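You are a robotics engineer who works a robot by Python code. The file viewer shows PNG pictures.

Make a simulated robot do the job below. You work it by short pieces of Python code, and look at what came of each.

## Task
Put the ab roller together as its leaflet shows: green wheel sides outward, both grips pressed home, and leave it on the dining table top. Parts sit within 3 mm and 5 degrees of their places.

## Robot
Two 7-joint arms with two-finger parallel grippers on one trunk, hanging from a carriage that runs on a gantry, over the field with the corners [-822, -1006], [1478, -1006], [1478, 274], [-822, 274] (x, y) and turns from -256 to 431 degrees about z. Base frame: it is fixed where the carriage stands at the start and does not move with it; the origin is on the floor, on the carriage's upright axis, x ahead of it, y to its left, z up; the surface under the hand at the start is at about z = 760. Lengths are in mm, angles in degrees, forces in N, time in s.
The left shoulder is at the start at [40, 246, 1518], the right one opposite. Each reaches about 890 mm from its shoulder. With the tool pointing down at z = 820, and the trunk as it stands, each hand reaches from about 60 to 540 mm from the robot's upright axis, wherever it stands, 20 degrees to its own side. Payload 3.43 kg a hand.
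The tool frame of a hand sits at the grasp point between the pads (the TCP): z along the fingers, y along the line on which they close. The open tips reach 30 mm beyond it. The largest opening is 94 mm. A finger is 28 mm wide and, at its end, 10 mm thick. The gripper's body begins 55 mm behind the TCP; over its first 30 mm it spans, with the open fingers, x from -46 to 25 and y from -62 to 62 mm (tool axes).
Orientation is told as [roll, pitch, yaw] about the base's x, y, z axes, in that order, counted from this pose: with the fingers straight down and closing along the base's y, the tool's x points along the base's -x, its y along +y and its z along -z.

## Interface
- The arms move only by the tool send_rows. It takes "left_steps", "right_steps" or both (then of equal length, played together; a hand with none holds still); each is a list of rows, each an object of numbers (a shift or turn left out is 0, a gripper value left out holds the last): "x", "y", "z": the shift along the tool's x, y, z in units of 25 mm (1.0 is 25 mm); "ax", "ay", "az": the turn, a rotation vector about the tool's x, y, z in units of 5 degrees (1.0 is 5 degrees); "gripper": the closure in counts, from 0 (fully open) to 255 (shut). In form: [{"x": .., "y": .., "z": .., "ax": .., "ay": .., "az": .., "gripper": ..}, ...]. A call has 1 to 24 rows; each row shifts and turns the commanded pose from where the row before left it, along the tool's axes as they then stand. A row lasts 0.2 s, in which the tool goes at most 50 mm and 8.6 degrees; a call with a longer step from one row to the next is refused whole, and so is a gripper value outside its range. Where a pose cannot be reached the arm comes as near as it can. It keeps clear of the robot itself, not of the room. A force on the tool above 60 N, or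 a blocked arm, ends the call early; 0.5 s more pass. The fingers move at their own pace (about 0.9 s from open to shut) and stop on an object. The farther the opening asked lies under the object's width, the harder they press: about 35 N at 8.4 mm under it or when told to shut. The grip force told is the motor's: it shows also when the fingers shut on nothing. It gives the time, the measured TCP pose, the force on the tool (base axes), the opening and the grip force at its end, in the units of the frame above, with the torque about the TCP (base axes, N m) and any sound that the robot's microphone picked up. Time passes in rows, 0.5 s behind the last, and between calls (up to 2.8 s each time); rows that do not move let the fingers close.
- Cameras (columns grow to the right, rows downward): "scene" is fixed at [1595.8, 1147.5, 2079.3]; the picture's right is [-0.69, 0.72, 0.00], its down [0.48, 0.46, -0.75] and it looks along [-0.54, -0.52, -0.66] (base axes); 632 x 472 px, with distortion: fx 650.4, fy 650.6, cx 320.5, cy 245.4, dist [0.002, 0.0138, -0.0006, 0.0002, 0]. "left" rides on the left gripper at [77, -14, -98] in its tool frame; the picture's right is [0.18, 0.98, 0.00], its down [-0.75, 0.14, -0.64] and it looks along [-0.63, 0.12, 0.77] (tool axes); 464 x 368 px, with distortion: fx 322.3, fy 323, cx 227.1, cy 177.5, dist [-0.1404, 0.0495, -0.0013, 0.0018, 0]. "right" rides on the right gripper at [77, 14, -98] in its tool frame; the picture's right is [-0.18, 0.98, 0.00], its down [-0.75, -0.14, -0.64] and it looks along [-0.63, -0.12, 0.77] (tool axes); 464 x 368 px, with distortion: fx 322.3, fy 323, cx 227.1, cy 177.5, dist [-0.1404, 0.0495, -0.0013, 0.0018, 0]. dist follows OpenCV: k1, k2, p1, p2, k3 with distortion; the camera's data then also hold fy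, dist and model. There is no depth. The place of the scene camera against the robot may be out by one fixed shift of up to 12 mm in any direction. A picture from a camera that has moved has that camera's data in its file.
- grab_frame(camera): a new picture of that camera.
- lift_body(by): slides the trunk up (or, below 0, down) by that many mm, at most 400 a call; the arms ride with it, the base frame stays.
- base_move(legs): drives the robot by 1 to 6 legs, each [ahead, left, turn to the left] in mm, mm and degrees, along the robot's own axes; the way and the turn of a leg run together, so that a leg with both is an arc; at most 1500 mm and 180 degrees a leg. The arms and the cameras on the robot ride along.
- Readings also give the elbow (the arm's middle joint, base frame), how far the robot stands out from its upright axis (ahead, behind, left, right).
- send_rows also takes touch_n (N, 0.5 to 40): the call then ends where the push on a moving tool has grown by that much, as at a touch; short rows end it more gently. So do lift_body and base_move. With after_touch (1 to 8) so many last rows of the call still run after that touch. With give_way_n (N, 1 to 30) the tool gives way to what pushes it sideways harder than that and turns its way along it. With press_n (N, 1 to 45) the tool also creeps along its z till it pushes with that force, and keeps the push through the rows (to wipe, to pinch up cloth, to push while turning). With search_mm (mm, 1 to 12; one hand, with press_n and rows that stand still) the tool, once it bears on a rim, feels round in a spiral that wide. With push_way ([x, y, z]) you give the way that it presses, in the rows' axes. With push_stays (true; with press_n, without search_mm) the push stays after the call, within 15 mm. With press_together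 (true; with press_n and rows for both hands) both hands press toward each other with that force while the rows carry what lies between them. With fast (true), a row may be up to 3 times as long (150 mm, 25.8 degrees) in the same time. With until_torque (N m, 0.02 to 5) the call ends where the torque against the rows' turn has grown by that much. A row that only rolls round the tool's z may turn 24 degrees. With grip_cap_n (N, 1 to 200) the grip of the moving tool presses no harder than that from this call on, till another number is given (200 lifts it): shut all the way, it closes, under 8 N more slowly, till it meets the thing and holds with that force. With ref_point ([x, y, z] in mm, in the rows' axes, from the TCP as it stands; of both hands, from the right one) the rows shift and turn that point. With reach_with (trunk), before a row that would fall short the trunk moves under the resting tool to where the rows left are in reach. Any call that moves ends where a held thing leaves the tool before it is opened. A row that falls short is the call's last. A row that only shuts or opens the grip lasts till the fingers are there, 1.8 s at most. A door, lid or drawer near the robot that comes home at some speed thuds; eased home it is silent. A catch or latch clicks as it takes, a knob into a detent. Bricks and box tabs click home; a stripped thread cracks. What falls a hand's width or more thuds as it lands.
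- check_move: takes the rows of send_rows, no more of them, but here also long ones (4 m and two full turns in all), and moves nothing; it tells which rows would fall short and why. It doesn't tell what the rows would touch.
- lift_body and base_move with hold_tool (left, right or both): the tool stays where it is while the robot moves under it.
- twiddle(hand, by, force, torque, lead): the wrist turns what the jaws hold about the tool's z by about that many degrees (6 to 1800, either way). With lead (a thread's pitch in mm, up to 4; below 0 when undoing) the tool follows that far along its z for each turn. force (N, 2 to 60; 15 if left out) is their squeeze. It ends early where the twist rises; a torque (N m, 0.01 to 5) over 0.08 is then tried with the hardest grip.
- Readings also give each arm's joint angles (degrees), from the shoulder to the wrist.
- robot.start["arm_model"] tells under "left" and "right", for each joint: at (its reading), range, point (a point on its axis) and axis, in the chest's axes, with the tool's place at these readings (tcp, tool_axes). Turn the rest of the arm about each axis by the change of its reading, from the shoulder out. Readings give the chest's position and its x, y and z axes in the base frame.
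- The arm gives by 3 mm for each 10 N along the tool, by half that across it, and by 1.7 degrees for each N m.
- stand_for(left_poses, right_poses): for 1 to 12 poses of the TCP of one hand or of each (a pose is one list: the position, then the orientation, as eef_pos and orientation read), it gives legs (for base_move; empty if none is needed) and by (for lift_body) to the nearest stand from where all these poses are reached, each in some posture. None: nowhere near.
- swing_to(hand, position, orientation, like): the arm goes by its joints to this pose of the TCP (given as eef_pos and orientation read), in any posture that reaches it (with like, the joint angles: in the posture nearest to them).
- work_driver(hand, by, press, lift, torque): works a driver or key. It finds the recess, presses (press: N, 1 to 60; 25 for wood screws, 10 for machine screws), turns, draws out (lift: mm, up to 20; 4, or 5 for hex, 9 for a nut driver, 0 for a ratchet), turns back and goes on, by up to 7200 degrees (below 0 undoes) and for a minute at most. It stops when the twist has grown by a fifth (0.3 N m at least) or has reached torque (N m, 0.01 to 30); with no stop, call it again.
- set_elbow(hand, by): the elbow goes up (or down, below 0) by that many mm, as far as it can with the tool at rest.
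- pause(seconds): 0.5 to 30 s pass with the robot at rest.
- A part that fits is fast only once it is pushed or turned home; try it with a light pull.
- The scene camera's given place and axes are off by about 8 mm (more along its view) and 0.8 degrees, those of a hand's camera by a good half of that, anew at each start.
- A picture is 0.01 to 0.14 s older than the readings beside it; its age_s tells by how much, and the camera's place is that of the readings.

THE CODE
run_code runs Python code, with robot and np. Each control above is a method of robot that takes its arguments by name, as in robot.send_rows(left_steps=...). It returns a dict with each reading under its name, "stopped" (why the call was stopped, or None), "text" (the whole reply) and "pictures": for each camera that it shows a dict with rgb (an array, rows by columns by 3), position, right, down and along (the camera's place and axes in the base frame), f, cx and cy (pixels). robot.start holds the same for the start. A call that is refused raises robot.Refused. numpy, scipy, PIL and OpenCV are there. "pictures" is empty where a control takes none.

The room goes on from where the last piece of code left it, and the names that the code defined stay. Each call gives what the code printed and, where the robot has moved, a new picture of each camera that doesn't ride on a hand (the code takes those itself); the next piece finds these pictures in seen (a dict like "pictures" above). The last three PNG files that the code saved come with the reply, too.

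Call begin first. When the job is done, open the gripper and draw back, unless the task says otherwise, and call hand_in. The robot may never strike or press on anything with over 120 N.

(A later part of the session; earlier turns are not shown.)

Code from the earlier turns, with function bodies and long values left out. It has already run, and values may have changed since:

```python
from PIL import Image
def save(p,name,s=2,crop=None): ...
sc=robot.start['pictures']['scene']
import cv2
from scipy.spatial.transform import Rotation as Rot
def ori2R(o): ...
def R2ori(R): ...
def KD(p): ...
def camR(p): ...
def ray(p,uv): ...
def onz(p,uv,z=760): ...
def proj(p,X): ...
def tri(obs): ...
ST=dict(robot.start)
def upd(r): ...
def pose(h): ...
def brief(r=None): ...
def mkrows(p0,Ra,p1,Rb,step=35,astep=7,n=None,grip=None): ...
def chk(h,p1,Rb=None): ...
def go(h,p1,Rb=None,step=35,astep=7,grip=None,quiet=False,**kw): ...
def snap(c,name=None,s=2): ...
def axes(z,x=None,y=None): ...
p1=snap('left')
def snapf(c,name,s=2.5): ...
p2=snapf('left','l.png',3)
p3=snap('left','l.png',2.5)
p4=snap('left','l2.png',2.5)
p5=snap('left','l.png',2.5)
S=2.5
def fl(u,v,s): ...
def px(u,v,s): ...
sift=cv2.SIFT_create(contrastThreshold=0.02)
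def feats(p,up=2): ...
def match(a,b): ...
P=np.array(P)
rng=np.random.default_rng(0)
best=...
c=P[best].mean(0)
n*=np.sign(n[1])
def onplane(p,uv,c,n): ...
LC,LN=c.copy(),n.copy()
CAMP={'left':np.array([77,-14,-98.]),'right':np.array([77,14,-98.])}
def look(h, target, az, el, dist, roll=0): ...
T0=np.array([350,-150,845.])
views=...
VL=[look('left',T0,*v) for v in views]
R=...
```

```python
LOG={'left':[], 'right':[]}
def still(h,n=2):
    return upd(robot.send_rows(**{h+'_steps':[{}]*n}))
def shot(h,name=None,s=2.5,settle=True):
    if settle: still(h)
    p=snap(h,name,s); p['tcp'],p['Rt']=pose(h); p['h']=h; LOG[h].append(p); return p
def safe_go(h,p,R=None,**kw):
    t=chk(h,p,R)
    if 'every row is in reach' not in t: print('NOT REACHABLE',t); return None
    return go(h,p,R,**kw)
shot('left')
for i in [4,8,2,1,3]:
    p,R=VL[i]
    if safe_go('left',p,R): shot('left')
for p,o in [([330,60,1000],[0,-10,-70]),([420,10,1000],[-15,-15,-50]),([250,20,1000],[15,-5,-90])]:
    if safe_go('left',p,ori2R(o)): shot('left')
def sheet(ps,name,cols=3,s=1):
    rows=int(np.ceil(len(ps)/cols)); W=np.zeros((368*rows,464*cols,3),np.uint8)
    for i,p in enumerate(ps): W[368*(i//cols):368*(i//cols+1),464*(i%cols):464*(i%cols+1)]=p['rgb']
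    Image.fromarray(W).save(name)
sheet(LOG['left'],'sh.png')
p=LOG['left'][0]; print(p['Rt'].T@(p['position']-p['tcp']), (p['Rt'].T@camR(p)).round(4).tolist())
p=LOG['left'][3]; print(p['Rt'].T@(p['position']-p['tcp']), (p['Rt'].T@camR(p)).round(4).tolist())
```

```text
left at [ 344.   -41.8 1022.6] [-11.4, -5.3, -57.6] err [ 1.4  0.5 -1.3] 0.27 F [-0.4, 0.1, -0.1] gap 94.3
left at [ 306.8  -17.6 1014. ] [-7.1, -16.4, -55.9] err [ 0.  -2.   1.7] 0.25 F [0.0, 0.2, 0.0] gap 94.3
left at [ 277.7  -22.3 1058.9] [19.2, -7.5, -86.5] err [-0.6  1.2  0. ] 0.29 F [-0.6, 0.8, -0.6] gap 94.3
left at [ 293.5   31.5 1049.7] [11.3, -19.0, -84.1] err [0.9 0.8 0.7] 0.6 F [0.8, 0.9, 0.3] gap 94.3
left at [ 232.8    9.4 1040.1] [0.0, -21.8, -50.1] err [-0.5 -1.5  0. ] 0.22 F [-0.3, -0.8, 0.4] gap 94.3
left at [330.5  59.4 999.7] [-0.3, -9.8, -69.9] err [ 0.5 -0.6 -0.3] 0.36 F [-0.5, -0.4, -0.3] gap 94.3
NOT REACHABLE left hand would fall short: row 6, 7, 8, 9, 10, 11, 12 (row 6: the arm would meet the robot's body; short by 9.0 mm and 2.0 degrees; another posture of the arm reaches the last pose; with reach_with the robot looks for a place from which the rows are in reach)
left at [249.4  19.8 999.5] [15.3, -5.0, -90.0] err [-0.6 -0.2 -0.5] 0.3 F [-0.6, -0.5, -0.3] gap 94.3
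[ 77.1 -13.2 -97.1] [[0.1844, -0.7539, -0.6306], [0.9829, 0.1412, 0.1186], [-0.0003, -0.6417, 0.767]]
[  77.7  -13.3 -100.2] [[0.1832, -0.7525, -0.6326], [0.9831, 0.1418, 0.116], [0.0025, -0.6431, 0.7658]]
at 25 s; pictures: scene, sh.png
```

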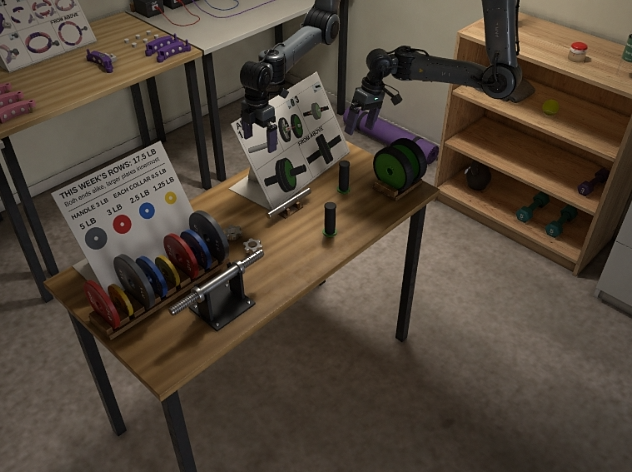

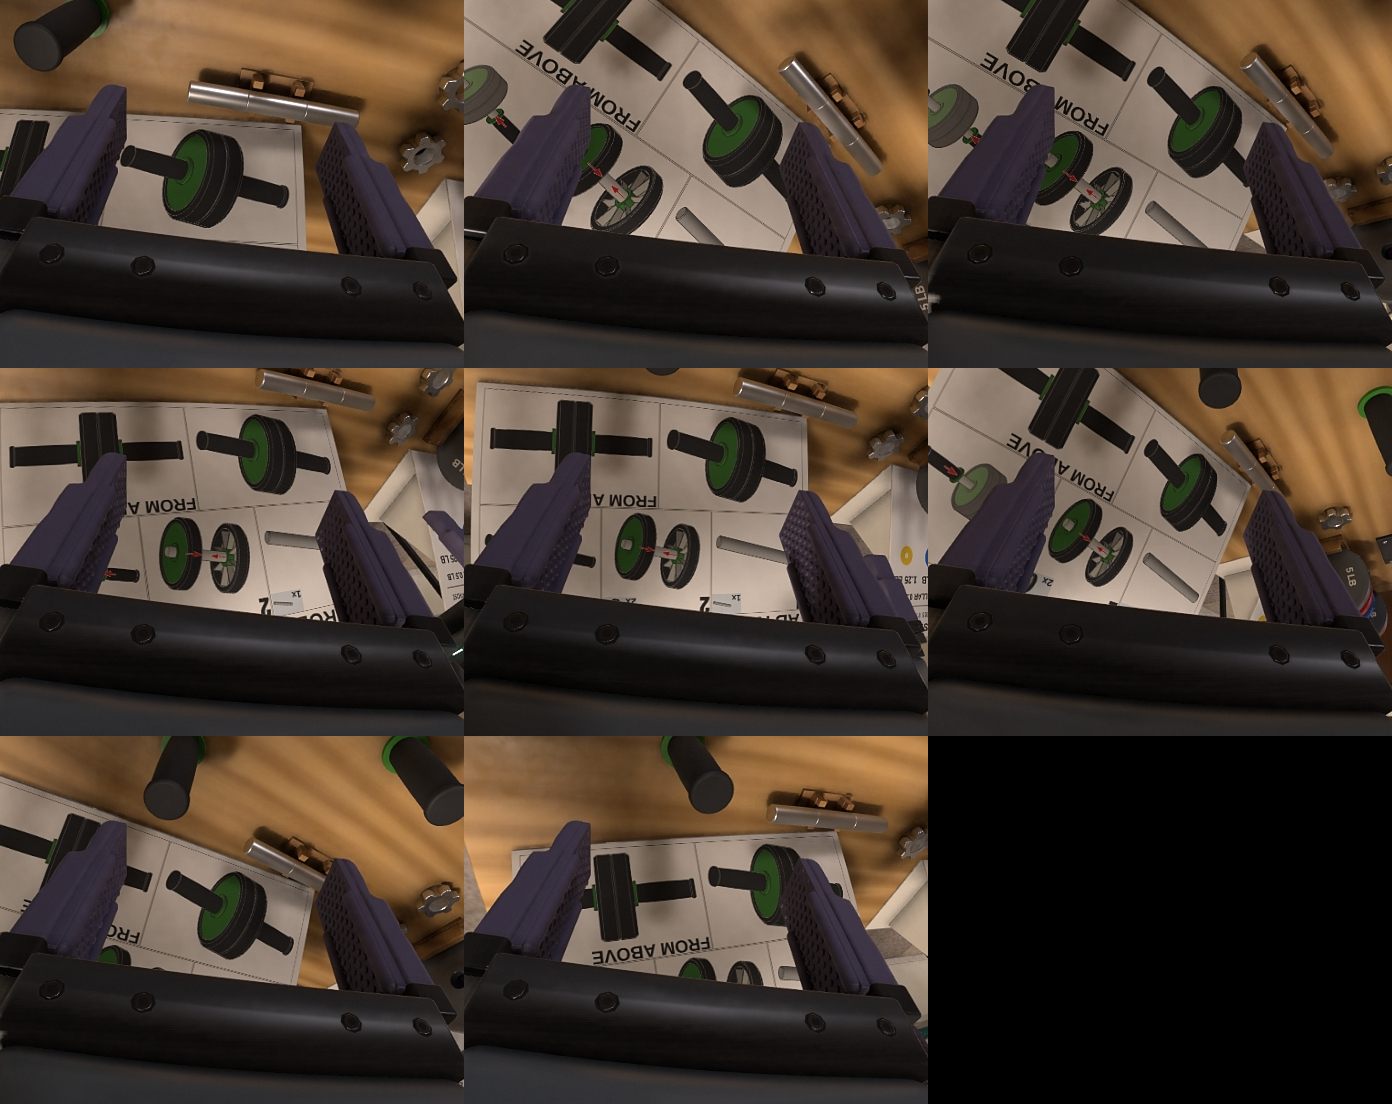

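```python
for p in LOG['left']:
    print(p['Rt'].T@(p['position']-p['tcp']), np.degrees(Rot.from_matrix((LOG['left'][0]['Rt'].T@camR(LOG['left'][0])).T@p['Rt'].T@camR(p)).as_rotvec()).round(2).tolist())
for i in range(4):
    r=robot.grab_frame(camera='left'); print(r['taken'],r['pictures']['left']['position'], r['pictures']['left']['along'].tolist())
    r=still('left'); print(r['time'],r['left_eef_pos'],r['left_orientation'],r['left_joint angles'],r['chest position'],r['robot x, y, heading'])
print(r['text'])
```

```text
[ 77.1 -13.2 -97.1] [-0.0, -0.0, 0.0]
[ 76.8 -14.2 -99.2] [-0.17, 0.03, 0.1]
[ 78.4 -12.6 -97.5] [0.01, -0.06, -0.08]
[  77.7  -13.3 -100.2] [-0.11, -0.17, -0.05]
[ 77.2 -15.4 -99.3] [-0.05, -0.14, 0.12]
[ 76.8 -13.7 -99.9] [-0.03, 0.07, 0.16]
[ 78.2 -13.5 -98.8] [-0.12, 0.03, -0.08]
[ 78.8 -14.1 -98.6] [-0.13, -0.0, -0.04]
 [ 210.   106.1 1083.8] [0.3167, -0.6916, -0.6492]
25.4 [249.6, 19.6, 999.6] [15.3, -5.1, -90.0] [1.1, 23.9, -72.5, 114.1, 35.9, -80.9, -50.8] [-0.6, 0.1, 1519.4] [-1.0, -2.5, -0.1]
 [ 209.9  106.  1083.8] [0.3166, -0.6917, -0.6491]
25.9 [249.6, 19.5, 999.7] [15.3, -5.1, -90.0] [1.1, 23.9, -72.5, 114.1, 35.9, -80.9, -50.8] [-0.6, 0.1, 1519.4] [-1.0, -2.5, -0.1]
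 [ 210.   106.  1083.8] [0.3167, -0.6917, -0.6491]
26.4 [249.6, 19.6, 999.7] [15.3, -5.1, -90.0] [1.1, 23.9, -72.5, 114.1, 35.9, -80.9, -50.8] [-0.6, 0.1, 1519.4] [-1.0, -2.5, -0.1]
 [ 210.   106.  1083.8] [0.3168, -0.6917, -0.6491]
26.9 [249.6, 19.6, 999.6] [15.3, -5.1, -90.0] [1.1, 23.9, -72.5, 114.1, 35.9, -80.9, -50.8] [-0.6, 0.1, 1519.4] [-1.0, -2.5, -0.1]
time: 26.9
left_eef_pos: [249.6, 19.6, 999.6]
left_orientation: [15.3, -5.1, -90.0]
left_contact_force: [-0.2, -0.4, -0.5]
left_mean force: [0.1, 0.15, 0.16]
left_ft_torque: [0.01, 0.0, 0.03]
left_finger_gap: 94.3
left_grasp_force: 0.0
left_joint angles: [1.1, 23.9, -72.5, 114.1, 35.9, -80.9, -50.8]
left_elbow: [56.0, 354.2, 1196.5]
right_eef_pos: [541.7, -122.2, 1021.4]
right_orientation: [0.0, -0.1, 0.0]
right_contact_force: [0.3, 0.9, -0.3]
right_mean force: [0.03, -0.27, 0.0]
right_ft_torque: [-0.02, 0.02, 0.0]
right_finger_gap: 93.9
right_grasp_force: 0.0
right_joint angles: [21.0, -5.1, -13.2, 72.7, 1.1, -94.3, 13.0]
right_elbow: [189.5, -210.4, 1218.2]
left joints allow a turn about the tool's z of: [290.0, -160.0]
trunk travel left (down, up): [-752.0, 29.0]
robot x, y, heading: [-1.0, -2.5, -0.1]
stands out: [588.0, 94.0, 425.0, 308.0]
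chest position: [-0.6, 0.1, 1519.4]
chest axes: [[1.0, 0.0, 0.0], [0.0, 1.0, 0.0], [0.0, 0.0, 1.0]]
at 27 s; pictures: scene
```

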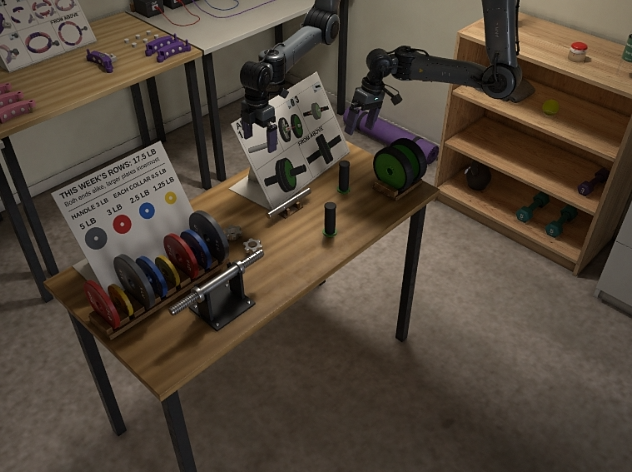

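```python
safe_go('left',[300,330,1080],ori2R([0,0,0]))
safe_go('right',[470,-40,1040],ori2R([0,0,-40]))
for p,o in [([420,0,1000],[0,-5,-85]),([344,-42,1022],[-11,-5,-57]),([307,-17,1014],[-7,-16,-56]),([278,-22,1058],[19,-7,-86]),([293,31,1049],[11,-19,-84]),([232,10,1040],[0,-22,-50]),([330,60,1000],[0,-10,-70]),([400,10,1040],[11,-15,-118]),([420,0,1050],[20,-9,-135]),([380,40,1010],[-12,-10,-100])]:
    if safe_go('right',p,ori2R(o)): shot('right')
sheet(LOG['right'],'sh.png')
```

```text
left at [ 298.   329.5 1082.4] [0.0, 0.3, 0.3] err [-2.  -0.5  2.4] 0.42 F [-0.2, -0.7, -0.4] gap 94.3
right at [ 471.4  -40.5 1040.3] [-0.2, 0.0, -39.9] err [ 1.4 -0.5  0.3] 0.22 F [0.2, -0.4, 0.0] gap 93.9
right at [ 417.2    1.  1000.3] [0.0, -5.2, -85.2] err [-2.8  1.   0.3] 0.28 F [1.2, 0.7, -0.6] gap 93.9
right at [ 343.6  -42.7 1021.9] [-10.9, -4.6, -57.0] err [-0.4 -0.7 -0.1] 0.41 F [0.1, -0.8, -0.3] gap 93.9
right at [ 307.9  -17.7 1013.4] [-6.9, -16.2, -56.1] err [ 0.9 -0.7 -0.6] 0.23 F [0.0, 0.0, 0.1] gap 93.9
right at [ 275.9  -21.4 1058.6] [19.3, -6.8, -86.2] err [-2.1  0.6  0.6] 0.39 F [-0.3, 0.4, -0.1] gap 93.9
right at [ 291.7   30.8 1048.5] [10.7, -19.2, -83.9] err [-1.3 -0.2 -0.5] 0.35 F [0.5, 0.4, 0.0] gap 93.9
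right at [ 232.9    7.7 1039.4] [-0.1, -22.2, -49.9] err [ 0.9 -2.3 -0.6] 0.23 F [0.4, -0.2, 0.2] gap 93.9
right at [ 330.    63.4 1000.7] [-0.3, -9.9, -69.9] err [0.  3.4 0.7] 0.32 F [-0.3, -0.6, -0.3] gap 93.9
right at [ 400.9    8.7 1036.8] [10.9, -15.0, -118.2] err [ 0.9 -1.3 -3.2] 0.25 F [0.2, 0.8, -0.2] gap 93.9
right at [ 419.     0.3 1051.7] [20.1, -8.9, -134.9] err [-1.   0.3  1.7] 0.18 F [0.1, 0.1, 0.2] gap 93.9
NOT REACHABLE right hand would fall short: row 12 (row 12: the arm would meet the robot's body; short by 4.0 mm and 3.0 degrees; another posture of the arm reaches the last pose; with reach_with the robot looks for a place from which the rows are in reach)
at 51 s; pictures: scene, sh.png
```

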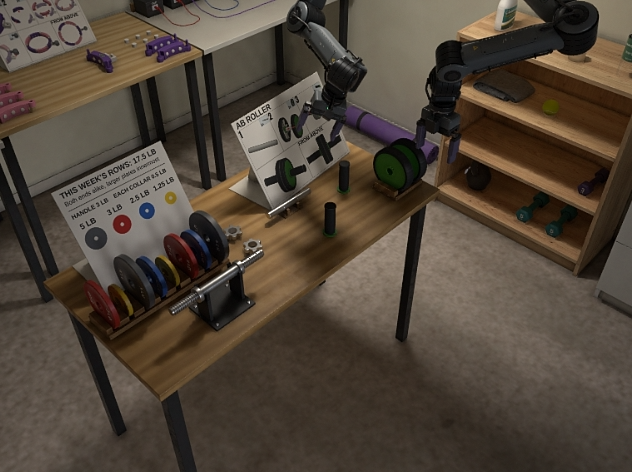

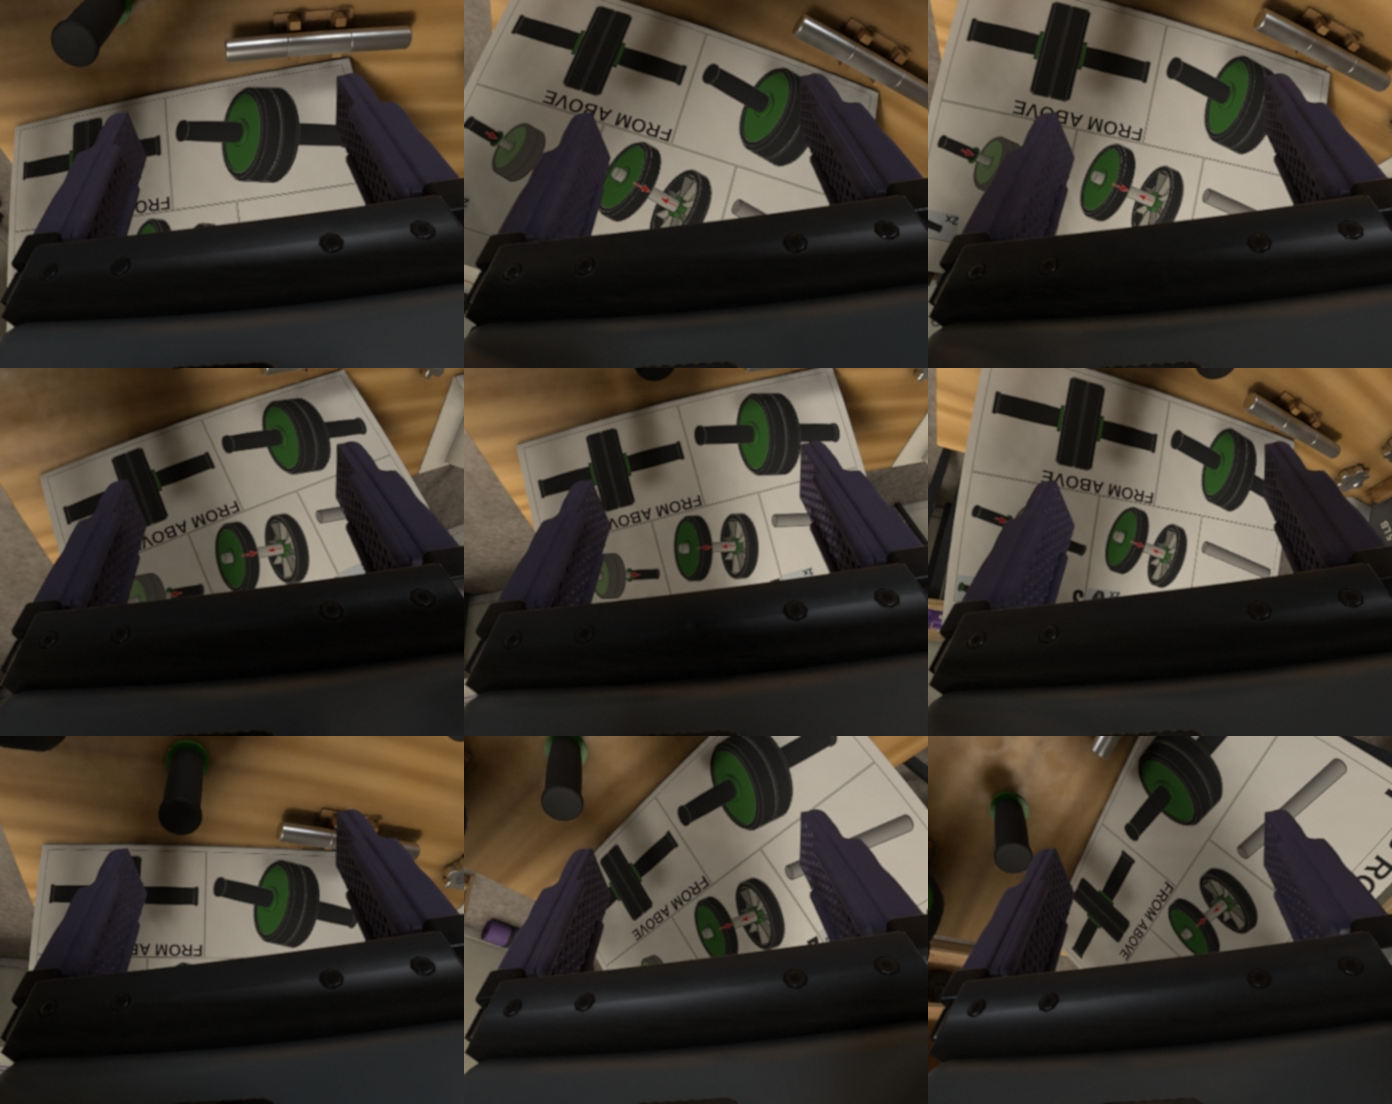

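```python
from scipy.optimize import least_squares
from scipy.sparse import lil_matrix
MASK={}
m=np.full((368,464),255,np.uint8)
cv2.fillPoly(m,[np.array([[0,188],[20,185],[60,110],[100,78],[132,80],[132,150],[108,218],[330,245],[308,165],[330,116],[358,116],[395,160],[440,240],[464,245],[464,368],[0,368]])],0); MASK['left']=m
m=np.full((368,464),255,np.uint8)
cv2.fillPoly(m,[np.array([[0,235],[25,225],[70,150],[105,108],[132,106],[152,155],[138,228],[352,194],[330,125],[330,68],[365,68],[405,98],[435,175],[464,172],[464,368],[0,368]])],0); MASK['right']=m
ex=np.cross([0,0,1.],LN); ex/=np.linalg.norm(ex); ey=np.cross(LN,ex)
U,V=np.meshgrid(np.arange(-180,300,0.7),np.arange(-70,270,0.7))
GX=LC+U[...,None]*ex+V[...,None]*ey
def rect(p):
    uv=proj(p,GX.reshape(-1,3)).reshape(*U.shape,2).astype(np.float32)
    Xc=(GX-p['position'])@camR(p); ok=(np.hypot(Xc[...,0],Xc[...,1])<Xc[...,2]*1.1)
    g=cv2.cvtColor(p['rgb'],cv2.COLOR_RGB2GRAY)
    return cv2.remap(g,uv[...,0],uv[...,1],cv2.INTER_CUBIC),(cv2.remap(MASK[p['h']],uv[...,0],uv[...,1],cv2.INTER_NEAREST)>0)&ok
for q in(p1,p2,p3,p4): q['h']='left'
CV=LOG['left']+[p1,p2,p3,p4]+LOG['right']
RE=[rect(p) for p in CV]
# seeds
seeds=[]
hw=16
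for ref in [4,3,1,8,9,13,17,0]:
    g,ok=RE[ref]; okk=cv2.erode(ok.astype(np.uint8),np.ones((2*hw+3,2*hw+3)))
    okk[:45]=0
    cs=cv2.goodFeaturesToTrack(cv2.GaussianBlur(g,(0,0),1.5),80,0.08,18,mask=okk,blockSize=11)
    for cxy in cs[:,0]:
        x,y=int(cxy[0]),int(cxy[1]); X=GX[y,x]
        if X[2]<785 or X[2]>1015 or X[0]>520 or X[0]<150: continue
        if all(np.hypot(x-a,y-b)>16 for _,a,b in seeds): seeds.append((ref,x,y))
print(len(seeds))
obs=[];pts=[]
sr=22
for ref,x,y in seeds:
    t=cv2.GaussianBlur(RE[ref][0],(0,0),1.2)[y-hw:y+hw+1,x-hw:x+hw+1]
    if t.shape!=(2*hw+1,2*hw+1): continue
    o=[]
    for i,(g,ok) in enumerate(RE):
        if x-hw-sr<0 or y-hw-sr<0: continue
        w=cv2.GaussianBlur(g[y-hw-sr:y+hw+sr+1,x-hw-sr:x+hw+sr+1],(0,0),1.2)
        if w.shape!=(2*(hw+sr)+1,)*2: continue
        cc=cv2.matchTemplate(w,t,cv2.TM_CCOEFF_NORMED); _,mx,_,(a,b)=cv2.minMaxLoc(cc)
        if mx<0.9 or a in(0,2*sr) or b in(0,2*sr): continue
        xx,yy=x+a-sr,y+b-sr
        if not ok[yy-hw:yy+hw+1,xx-hw:xx+hw+1].all(): continue
        da=0.5*(cc[b,a-1]-cc[b,a+1])/(cc[b,a-1]-2*mx+cc[b,a+1]); db=0.5*(cc[b-1,a]-cc[b+1,a])/(cc[b-1,a]-2*mx+cc[b+1,a])
        X=GX[yy,xx]+0.7*(da*ex+db*ey); o.append((i,proj(CV[i],X)[0]))
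    if len(o)>=4:
        for i,uv in o: obs.append((i,len(pts),uv))
        pts.append(GX[y,x])
pts=np.array(pts);print(len(pts),len(obs),np.bincount([o[0] for o in obs]))
# nominal mount
MN={}
for h in('left','right'):
    MN[h]=(np.mean([p['Rt'].T@(p['position']-p['tcp']) for p in LOG[h]],0),Rot.from_matrix([p['Rt'].T@camR(p) for p in LOG[h]]).mean().as_matrix())
    print(h,MN[h][0],MN[h][1].round(4).tolist())
def avgpose(p):
    pos=np.array(p['position'],float);R=camR(p)
    if 'tcp' in p:
        pos=0.5*(pos+p['tcp']+p['Rt']@CAMP[p['h']]); R=Rot.from_matrix([R,p['Rt']@MN[p['h']][1]]).mean().as_matrix()
    return pos,R
AP=[avgpose(p) for p in CV]
oi=np.array([o[0] for o in obs]);oj=np.array([o[1] for o in obs]);ouv=np.array([o[2] for o in obs])
K,D=KD(CV[0]); nv=len(CV); hi=np.array([0 if p['h']=='left' else 1 for p in CV])
def res(x):
    he=x[:12].reshape(2,6); dv=x[12:12+6*nv].reshape(nv,6); X=x[12+6*nv:].reshape(-1,3)
    Rs=np.array([a[1] for a in AP]);Ps=np.array([a[0] for a in AP])
    Ps=Ps+np.einsum('nij,nj->ni',Rs,he[hi,:3])+dv[:,:3]
    Rs=Rs@Rot.from_rotvec(np.radians(he[hi,3:]+dv[:,3:])).as_matrix()
    Xc=np.einsum('nji,nj->ni',Rs[oi],X[oj]-Ps[oi])
    uv=cv2.projectPoints(Xc,np.zeros(3),np.zeros(3),K,D)[0][:,0]
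    return np.concatenate([((uv-ouv)/0.25).ravel(),(dv/[.6,.6,.6,.07,.07,.07]).ravel(),(he/[3,3,3,.35,.35,.35]).ravel()])
x0=np.concatenate([np.zeros(12+6*nv),pts.ravel()])
sol=least_squares(res,x0,loss='soft_l1',f_scale=2,max_nfev=30)
r=res(sol.x)[:2*len(obs)]*0.25; print('rms',np.sqrt(np.mean(r**2)),np.median(abs(r)))
print(sol.x[:12].reshape(2,6).round(2).tolist())
cov=np.linalg.inv(sol.jac.T@sol.jac); print(np.sqrt(np.diag(cov))[:12].round(2).tolist())
print(sol.x[12:12+6*nv].reshape(nv,6).std(0).round(2).tolist())
```

```text
73
50 569 [ 4 29 30 35 37 36 10 19 49 42  5  2 12 31 32 32 37 42 11 35 39]
left [ 77.6 -13.8 -98.8] [[0.1839, -0.7531, -0.6317], [0.983, 0.1408, 0.1182], [-0.0001, -0.6427, 0.7662]]
right [ 76.7  14.1 -99.3] [[-0.1845, -0.7533, -0.6312], [0.9828, -0.1416, -0.1183], [-0.0002, -0.6422, 0.7665]]
rms 0.11037885358925575 0.06238122074189789
[[-0.12, -0.2, -2.94, -0.22, -0.08, 0.08], [-2.3, 4.31, -3.18, -0.3, 0.2, -0.13]]
[0.72, 0.74, 0.95, 0.09, 0.09, 0.11, 0.71, 0.72, 0.95, 0.08, 0.1, 0.11]
[0.3, 0.25, 0.36, 0.03, 0.03, 0.03]
at 51 s; pictures: none, as the robot has not moved
```

```python
HE={'left':sol.x[:6].copy(),'right':sol.x[6:12].copy()}
def fix(p,dv=None):
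    if p.get('fixed'): return p
    pos,R=avgpose(p); he=HE[p['h']]; dv=np.zeros(6) if dv is None else dv
    q=dict(p); q['position']=pos+R@he[:3]+dv[:3]; R=R@Rot.from_rotvec(np.radians(he[3:]+dv[3:])).as_matrix()
    q['right'],q['down'],q['along']=R.T; q['fixed']=True; return q
DV=sol.x[12:12+6*nv].reshape(nv,6)
CF=[fix(p,d) for p,d in zip(CV,DV)]
def shot(h,name=None,s=2.5,settle=True):
    if settle: still(h)
    p=snap(h,name,s); p['tcp'],p['Rt']=pose(h); p['h']=h; p=fix(p); LOG[h].append(p); return p
def basis(a):
    a=np.array(a,float);a/=np.linalg.norm(a); u=np.cross(a,[0,0,1.]) if abs(a[2])<0.9 else np.cross(a,[0,1.,0]); u/=np.linalg.norm(u); return a,u,np.cross(a,u)
def circ(c,a,r,n=48,t=None):
    a,u,v=basis(a); t=np.linspace(0,2*np.pi,n+1) if t is None else t
    return np.array(c,float)+r*(np.outer(np.cos(t),u)+np.outer(np.sin(t),v))
def sil(p,A,B,r,n=10):
    A=np.array(A,float);B=np.array(B,float);a=(B-A)/np.linalg.norm(B-A); w=p['position']-A; w=w-a*(w@a); d=np.linalg.norm(w); w/=d; s=np.cross(a,w)
    cs=r/d; sn=np.sqrt(max(0,1-cs*cs)); t=np.linspace(0,1,n)[:,None]
    return [A+t*(B-A)+r*(cs*w+k*sn*s) for k in(1,-1)]
def cyl(p,A,B,r):
    a=np.array(B,float)-A; return sil(p,A,B,r)+[circ(A,a,r),circ(B,a,r)]
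def over(p,curves,s=3,crop=None,gamma=1.0,col=(255,0,0),pad=15):
    uvs=[proj(p,c) for c in curves]
    if crop=='auto':
        al=np.vstack(uvs); crop=(max(0,int(al[:,0].min()-pad)),max(0,int(al[:,1].min()-pad)),min(p['rgb'].shape[1],int(al[:,0].max()+pad)),min(p['rgb'].shape[0],int(al[:,1].max()+pad)))
    if crop is None: crop=(0,0,p['rgb'].shape[1],p['rgb'].shape[0])
    im=p['rgb'][crop[1]:crop[3],crop[0]:crop[2]]
    if im.size==0: return np.zeros((10,10,3),np.uint8)
    im=(255*(im/255.)**gamma).astype(np.uint8)
    im=cv2.resize(im,None,fx=s,fy=s,interpolation=cv2.INTER_CUBIC)
    for uv in uvs:
        q=((uv-crop[:2]+0.5)*s-0.5)*16
        if abs(q).max()<1e6: cv2.polylines(im,[q.astype(np.int32)],False,col,1,cv2.LINE_AA,4)
    return im
def tile(ims,name,W=1400):
    x=y=h=0;pl=[]
    for im in ims:
        if x+im.shape[1]>W and x>0: x=0;y+=h+4;h=0
        pl.append((x,y));x+=im.shape[1]+4;h=max(h,im.shape[0])
    out=np.zeros((y+h,max(a+im.shape[1] for (a,b),im in zip(pl,ims)),3),np.uint8)
    for (a,b),im in zip(pl,ims): out[b:b+im.shape[0],a:a+im.shape[1]]=im
    Image.fromarray(out).save(name)
q3,q4,q5=CF[10],CF[11],CF[0]
print('axle end',tri([(q3,px(501,376,S)),(q4,px(707,463,S)),(q5,px(476,229,S)),(CF[12],(229,51))]))
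print('axle end2',tri([(q5,px(897,298,S)),(CF[12],(410,37)),(CF[7],(885-464,826-736))]))
print('grip1',tri([(q3,px(799,127,S)),(q4,px(1058,291,S))]))
print('grip2',tri([(q4,px(515,450,S)),(q5,px(93,115,S))]))
print('grip1 flange',tri([(q3,px(744,50,S)),(q4,px(958,187,S))]))
A=np.array([413.,-49,788]);B=np.array([597.,-47,788])
tile([over(CF[i],cyl(CF[i],A,B,11),4,'auto') for i in(0,1,4,7,12,14)],'o.png')
```

```text
axle end (array([415.3, -48.1, 788.1]), [0.5, 0.8, 0.5, 1.2])
axle end2 (array([595.3, -44.6, 792.6]), [1.8, 0.3, 1.2])
grip1 (array([492.5, 120.8, 862.9]), [0.4, 0.3])
grip2 (array([303.4,   6. , 863.5]), [0.2, 0.3])
grip1 flange (array([492.2, 120.2, 763.6]), [0.1, 0.1])
at 51 s; pictures: o.png
```

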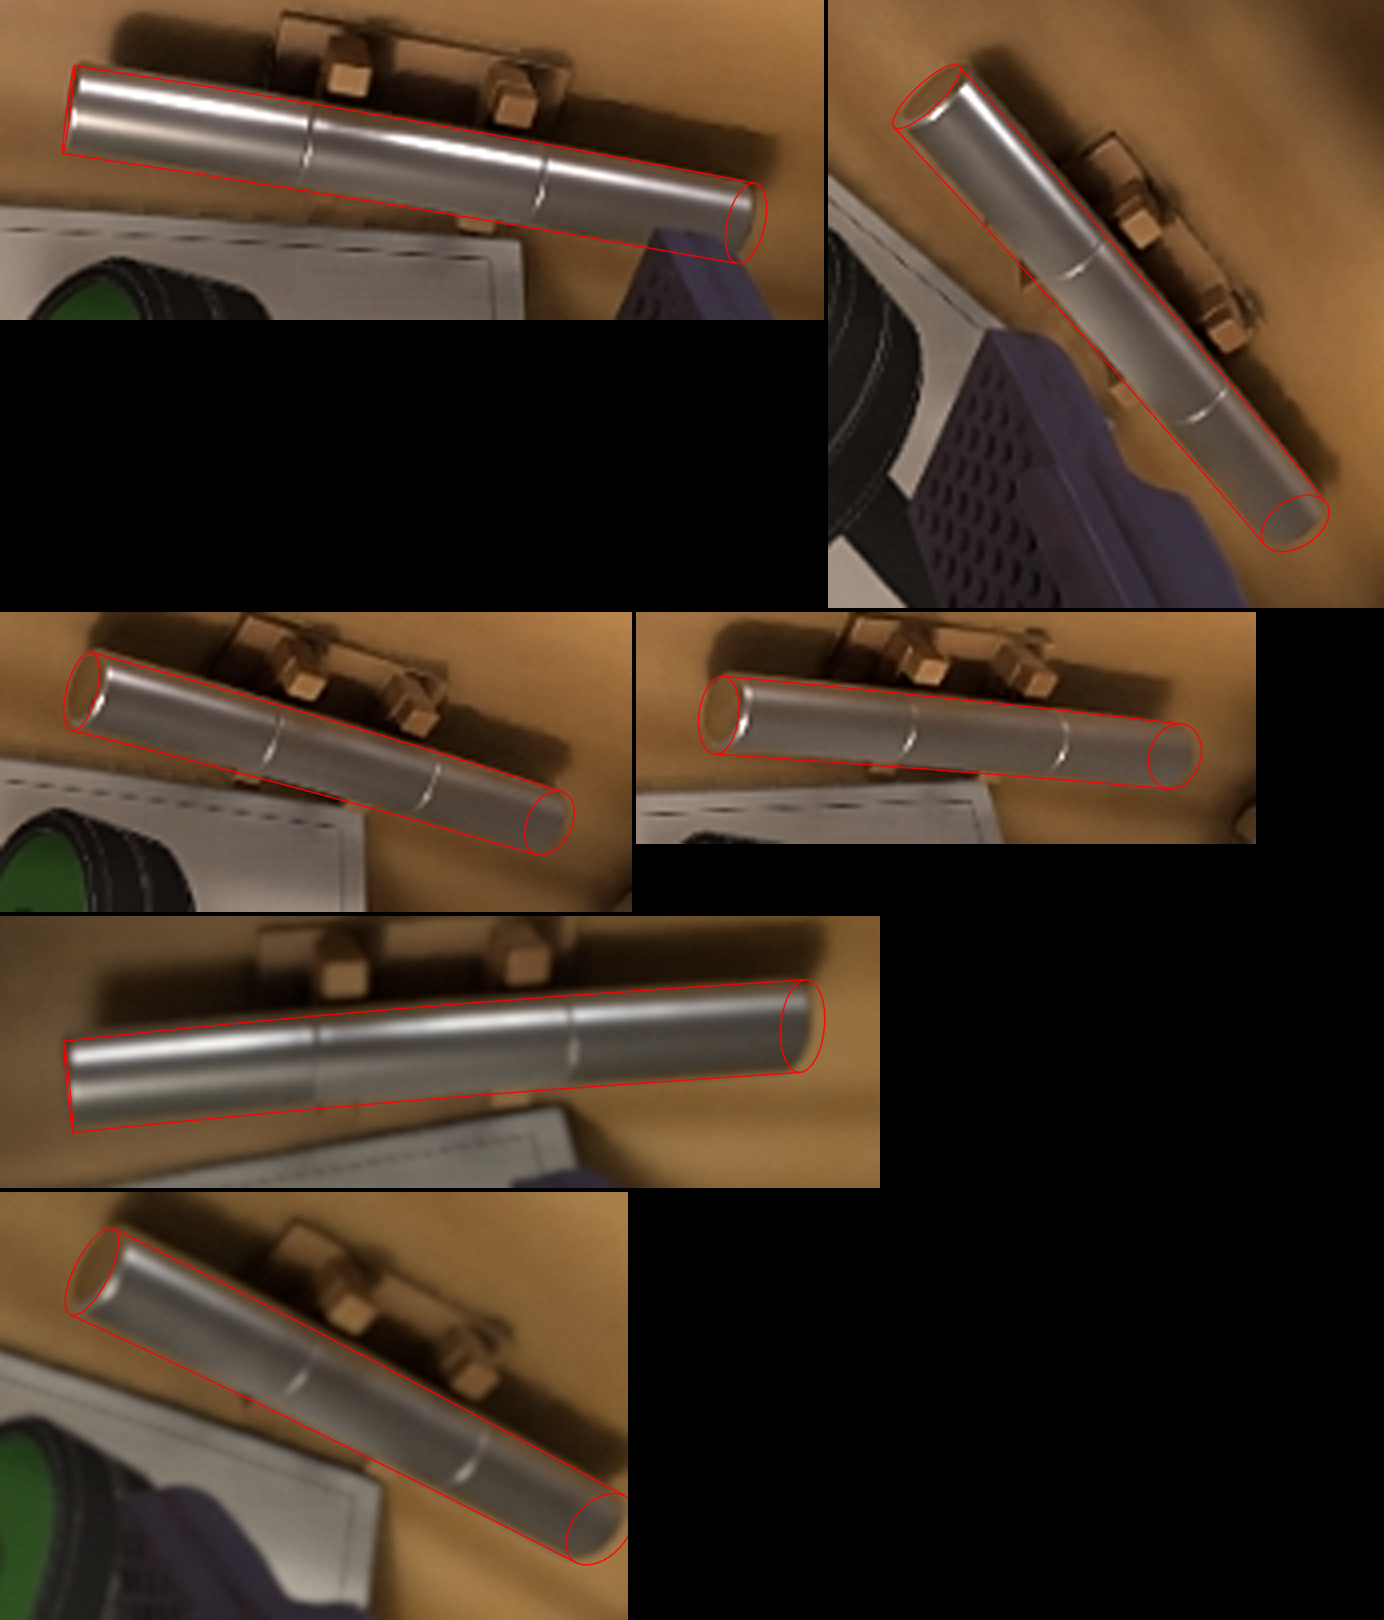

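```python
print(onz(sc,(440,195),0),onz(sc,(577,275),0))
safe_go('right',[400,-120,1100],ori2R([0,0,0]))
r=upd(robot.base_move(legs=[[-280,40,0]])); print(r['stopped'],ST['robot x, y, heading']); brief()
safe_go('left',[110,150,1050],ori2R([0,0,-10]))
w1=shot('left','l.png')
```

```text
[-818.8 -290.     0. ] [-758.  520.    0.]
right at [ 398.6 -121.7 1100.3] [-0.2, 0.1, 0.2] err [-1.4 -1.7  0.3] 0.3 F [0.2, -0.7, -0.2] gap 93.9
None [-273.3, 37.0, -0.1]
t=58.3 stopped=None
 left: p=[26.5, 369.3, 1080.4] o=[0.1, 0.3, 0.2] F=[-0.8, -0.3, 0.3] T=[-0.06, -0.02, 0.01] gap=94.3 gf=0.1 j=[47.9, 71.2, -77.9, 123.7, -72.9, -25.7, 137.3]
 right: p=[127.7, -83.0, 1100.0] o=[-0.3, 0.1, 0.1] F=[-0.9, 0.2, -0.3] T=[0.0, -0.01, 0.0] gap=93.9 gf=0.2 j=[-0.3, -4.0, -14.7, 111.7, -11.0, -112.9, 24.9]
left at [ 108.7  149.7 1051.6] [0.0, 0.0, -9.8] err [-1.3 -0.3  1.6] 0.2 F [-0.4, 0.6, -0.4] gap 94.3
at 61 s; pictures: scene, l.png
```

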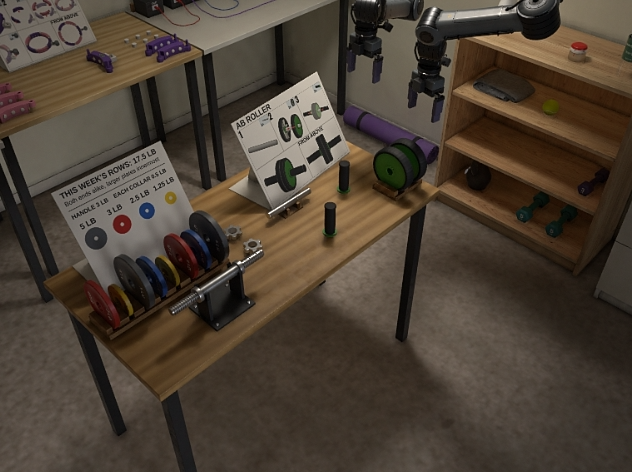

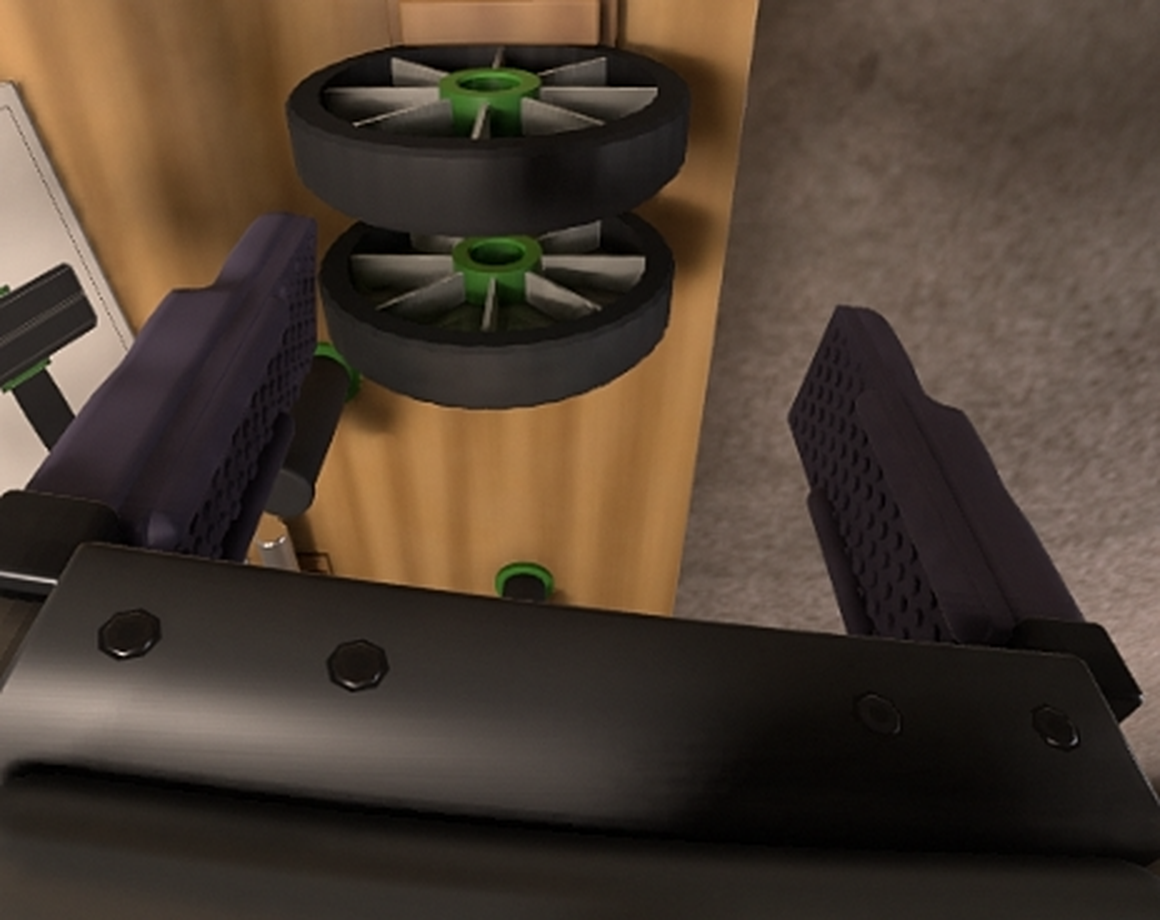

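```python
brief(); print(ST['left_elbow'])
HOME_L=[12.6,1.0,8.9,86.5,-6.0,-99.2,-3.0]; HOME_R=[12.6,-1.0,-8.9,86.5,6.0,-99.2,3.0]
r=upd(robot.swing_to(hand='left',position=[130,260,1060],orientation=[0,0,0],like=HOME_L)); print(r['stopped']); brief()
WV=[w1]
for p,o in [([10,140,990],[0,-15,-10]),([120,200,1000],[0,0,-90]),([200,190,1010],[0,0,-110])]:
    if safe_go('left',p,ori2R(o)): WV.append(shot('left'))
sheet(WV,'sh.png',2)
Image.open('sh.png').resize((1392,1104),Image.LANCZOS).save('sh.png')
```

```text
t=60.5 stopped=None
 left: p=[108.7, 149.7, 1051.7] o=[-0.1, -0.1, -9.8] F=[-0.8, -0.9, -0.5] T=[-0.01, -0.01, 0.0] gap=94.3 gf=0.0 j=[67.4, 28.4, -98.5, 102.1, -74.7, -23.4, 152.1]
 right: p=[126.0, -81.6, 1100.8] o=[-0.3, 0.1, 0.1] F=[0.3, -1.0, 0.7] T=[-0.05, 0.0, 0.0] gap=93.9 gf=0.2 j=[-0.3, -4.0, -14.7, 111.8, -11.0, -113.0, 24.9]
[53.8, 420.4, 1392.3]
Traceback (most recent call last):
  File "code16", line 4, in <module>
    r=upd(robot.swing_to(hand='left',position=[130,260,1060],orientation=[0,0,0],like=HOME_L)); print(r['stopped']); brief()
          ~~~~~~~~~~~~~~^^^^^^^^^^^^^^^^^^^^^^^^^^^^^^^^^^^^^^^^^^^^^^^^^^^^^^^^^^^^^^^^^^^^^
Refused: it found no way there; nothing moved
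at 61 s; pictures: scene
```

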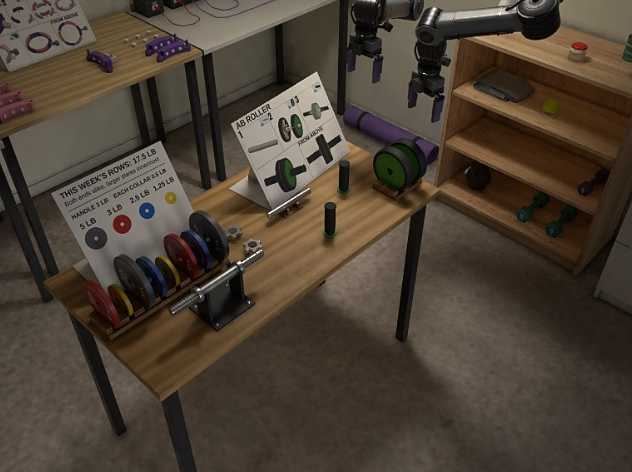

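```python
AM=robot.start['arm_model']
def fk(h,j):
    m=AM[h]; R=np.eye(3); t=np.zeros(3); P=[]
    for i in range(7):
        a=np.array(m['axis'][i]);a=a/np.linalg.norm(a);pt=np.array(m['point'][i]); P.append(R@pt+t)
        Ri=Rot.from_rotvec(a*np.radians(j[i]-m['at'][i])).as_matrix()
        t=R@(pt-Ri@pt)+t; R=R@Ri
    return R@np.array(m['tcp'])+t,R@np.array(m['tool_axes']).T,np.array(P)
p,R,Pj=fk('left',ST['left_joint angles']); print(p+ST['chest position'],R2ori(R)); print(Pj+ST['chest position'])
safe_go('left',[200,300,1040],ori2R([0,0,0])); brief()
r=upd(robot.set_elbow(hand='left',by=-200)); print(r['stopped']); brief(); print(ST['left_elbow'])
```

```text
[ 108.8  149.  1052.5] [-0.1 -0.1 -9.9]
[[-232.4  212.7 1518.9]
 [-232.4  285.7 1518.9]
 [-149.9  334.  1484.6]
 [  54.5  419.7 1394.4]
 [ 138.   159.5 1314.2]
 [ 108.6  149.6 1242.5]
 [ 108.7  149.5 1187.5]]
left at [ 203.1  299.7 1038.1] [0.2, 0.0, -0.5] err [ 3.1 -0.3 -1.9] 0.54 F [0.4, 0.1, -0.6] gap 94.3
t=62.2 stopped=None
 left: p=[203.1, 299.7, 1038.1] o=[0.2, 0.0, -0.5] F=[0.4, 0.1, -0.6] T=[0.0, -0.02, 0.0] gap=94.3 gf=0.0 j=[68.9, 41.8, -96.9, 86.4, -67.9, -14.3, 132.5]
 right: p=[125.9, -81.7, 1100.8] o=[-0.3, 0.1, 0.1] F=[-0.4, -0.1, -0.5] T=[-0.04, -0.02, -0.05] gap=93.9 gf=0.1 j=[-0.3, -4.0, -14.7, 111.8, -11.0, -113.0, 24.9]
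None
t=63.7 stopped=None
 left: p=[203.1, 299.8, 1038.4] o=[0.2, -0.1, -0.5] F=[-0.3, -0.5, 0.7] T=[0.0, -0.02, 0.0] gap=94.3 gf=0.1 j=[47.3, 39.1, -61.3, 82.2, -83.7, -31.4, 122.8]
 right: p=[125.9, -81.7, 1100.8] o=[-0.3, 0.1, 0.1] F=[0.7, 0.3, -0.3] T=[-0.05, -0.01, -0.02] gap=93.9 gf=0.1 j=[-0.3, -4.0, -14.7, 111.8, -11.0, -113.0, 24.9]
[-18.1, 478.2, 1337.9]
at 64 s; pictures: scene
```

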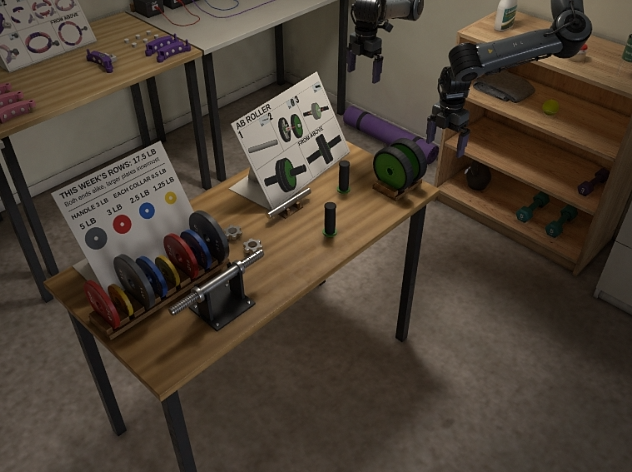

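```python
safe_go('left',[220,345,1060],ori2R([0,0,0]))
try:
    r=upd(robot.swing_to(hand='left',position=[228,345,1060],orientation=[0,0,0],like=HOME_L)); print(r['stopped']); 
except robot.Refused as e: print(e)
brief(); print(ST['left_elbow'])
```

```text
left at [ 219.3  346.4 1061. ] [-0.1, 0.3, 0.3] err [-0.7  1.4  1. ] 0.44 F [0.6, 0.5, 0.1] gap 94.3
it found no way there; nothing moved
t=64.7 stopped=None
 left: p=[219.3, 346.4, 1061.0] o=[-0.1, 0.3, 0.3] F=[0.6, 0.5, 0.1] T=[0.02, -0.02, -0.02] gap=94.3 gf=0.1 j=[56.2, 44.7, -71.4, 80.8, -79.9, -21.6, 120.5]
 right: p=[126.0, -81.5, 1100.8] o=[-0.3, 0.1, 0.1] F=[1.0, -0.6, 0.5] T=[-0.01, 0.0, -0.03] gap=93.9 gf=0.1 j=[-0.4, -4.0, -14.7, 111.7, -11.0, -112.8, 24.9]
[-10.7, 501.7, 1382.4]
at 65 s; pictures: scene
```

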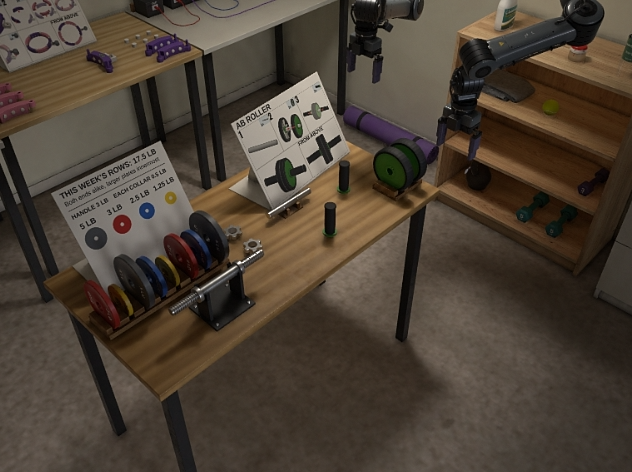

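```python
j0=np.array(ST['left_joint angles']); j1=np.array(HOME_L); C=np.array(ST['chest position'])
for t in np.linspace(0,1,9):
    j=j0+(j1-j0)*t; p,R,Pj=fk('left',j); print(j,p+C,R2ori(R),Pj[3]+C)
```

```text
[ 56.2  44.7 -71.4  80.8 -79.9 -21.6 120.5] [ 219.   346.6 1059.2] [-0.1  0.4  0.2] [ -10.4  503.5 1380.8]
[ 50.8  39.2 -61.4  81.5 -70.7 -31.3 105.1] [ 278.2  279.3 1072.5] [ -2.5 -13.6 -10.4] [  -7.2  479.3 1352.7]
[ 45.3  33.8 -51.3  82.2 -61.4 -41.   89.6] [ 326.4  231.9 1098.4] [ -0.4 -25.7 -16.5] [  -9.8  454.3 1324.3]
[ 39.9  28.3 -41.3  82.9 -52.2 -50.7  74.2] [ 361.6  211.9 1125.9] [  4.2 -33.7 -19.3] [ -17.9  428.8 1296.6]
[ 34.4  22.9 -31.2  83.7 -43.  -60.4  58.8] [ 380.9  220.  1143. ] [  8.9 -36.4 -18.6] [ -31.3  402.9 1270.4]
[ 29.   17.4 -21.2  84.4 -33.7 -70.1  43.3] [ 379.9  249.4 1141. ] [ 11.4 -33.6 -14.7] [ -49.7  376.7 1246.3]
[ 23.5  11.9 -11.2  85.1 -24.5 -79.8  27.9] [ 354.6  288.5 1117.6] [ 10.9 -25.7  -9. ] [ -72.5  350.3 1225.2]
[ 18.1   6.5  -1.1  85.8 -15.2 -89.5  12.4] [ 303.3  324.  1077.3] [  7.3 -13.9  -3.6] [ -99.3  323.8 1207.6]
[ 12.6   1.    8.9  86.5  -6.  -99.2  -3. ] [ 228.6  345.2 1030.7] [-0.  0. -0.] [-129.3  297.  1194.3]
at 65 s; pictures: none, as the robot has not moved
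```

```python
def swingj(h,j1,n=2):
    j0=np.array(ST[h+'_joint angles']); j1=np.array(j1,float)
    for t in np.linspace(0,1,n+1)[1:]:
        j=j0+(j1-j0)*t; p,R,_=fk(h,j); A=np.array(ST['chest axes']).T; p=A@p+ST['chest position']; R=A@R
        r=upd(robot.swing_to(hand=h,position=p.tolist(),orientation=R2ori(R).tolist(),like=j.tolist())); print(r['stopped'],ST[h+'_joint angles'])
swingj('left',HOME_L); brief()
```

```text
None [33.8, 22.8, -30.6, 84.0, -42.6, -60.4, 57.8]
None [12.6, 0.7, 10.0, 86.4, -10.3, -99.0, 0.1]
t=69.0 stopped=None
 left: p=[228.1, 345.2, 1030.8] o=[0.1, 0.1, -0.2] F=[-0.6, 0.0, 0.2] T=[0.0, 0.0, -0.02] gap=94.3 gf=0.1 j=[12.6, 0.7, 10.0, 86.4, -10.3, -99.0, 0.1]
 right: p=[126.0, -81.6, 1100.9] o=[-0.3, 0.1, 0.1] F=[0.3, -0.1, -1.1] T=[-0.02, -0.03, -0.02] gap=93.9 gf=0.1 j=[-0.4, -4.0, -14.7, 111.7, -11.0, -112.8, 24.9]
at 69 s; pictures: scene
```

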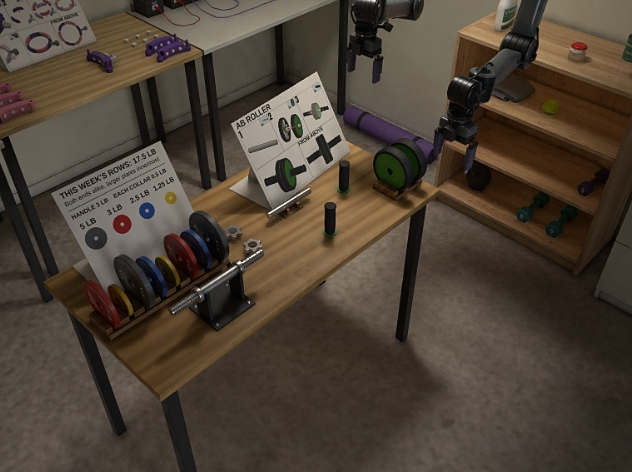

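```python
WV=[w1]
for p,o in [([215,200,1010],[0,0,-100]),([125,170,1000],[0,0,-90]),([40,190,990],[0,-10,-45]),([10,140,980],[0,-15,-10])]:
    if safe_go('left',p,ori2R(o)): WV.append(shot('left'))
sheet(WV[1:],'sh.png',2)
Image.open('sh.png').resize((1392,1104),Image.LANCZOS).save('sh.png'); brief()
```

```text
left at [ 217.6  201.2 1009.9] [0.0, 0.0, -100.0] err [ 2.6  1.2 -0.1] 0.0 F [-0.1, -0.3, 0.1] gap 94.3
left at [123.9 168.5 999.5] [0.3, 0.1, -89.9] err [-1.1 -1.5 -0.5] 0.33 F [-0.2, 0.7, 0.6] gap 94.3
left at [ 41.3 192.9 991.2] [-0.1, -10.0, -45.1] err [1.3 2.9 1.2] 0.15 F [0.4, -0.1, -1.0] gap 94.3
left at [ 11.  138.5 980.3] [0.2, -14.9, -9.8] err [ 1.  -1.5  0.3] 0.33 F [0.3, -0.2, -0.4] gap 94.3
t=79.1 stopped=None
 left: p=[11.3, 138.9, 980.3] o=[0.2, -14.9, -9.9] F=[-0.6, -0.6, -0.3] T=[-0.01, -0.02, -0.01] gap=94.3 gf=0.0 j=[-13.6, 23.9, -45.4, 114.8, 14.9, -76.5, 25.7]
 right: p=[126.0, -81.5, 1100.9] o=[-0.3, 0.1, 0.1] F=[-0.5, 0.4, 0.8] T=[-0.04, 0.0, -0.03] gap=93.9 gf=0.0 j=[-0.3, -4.0, -14.7, 111.8, -11.0, -112.9, 24.9]
at 79 s; pictures: scene, sh.png
```

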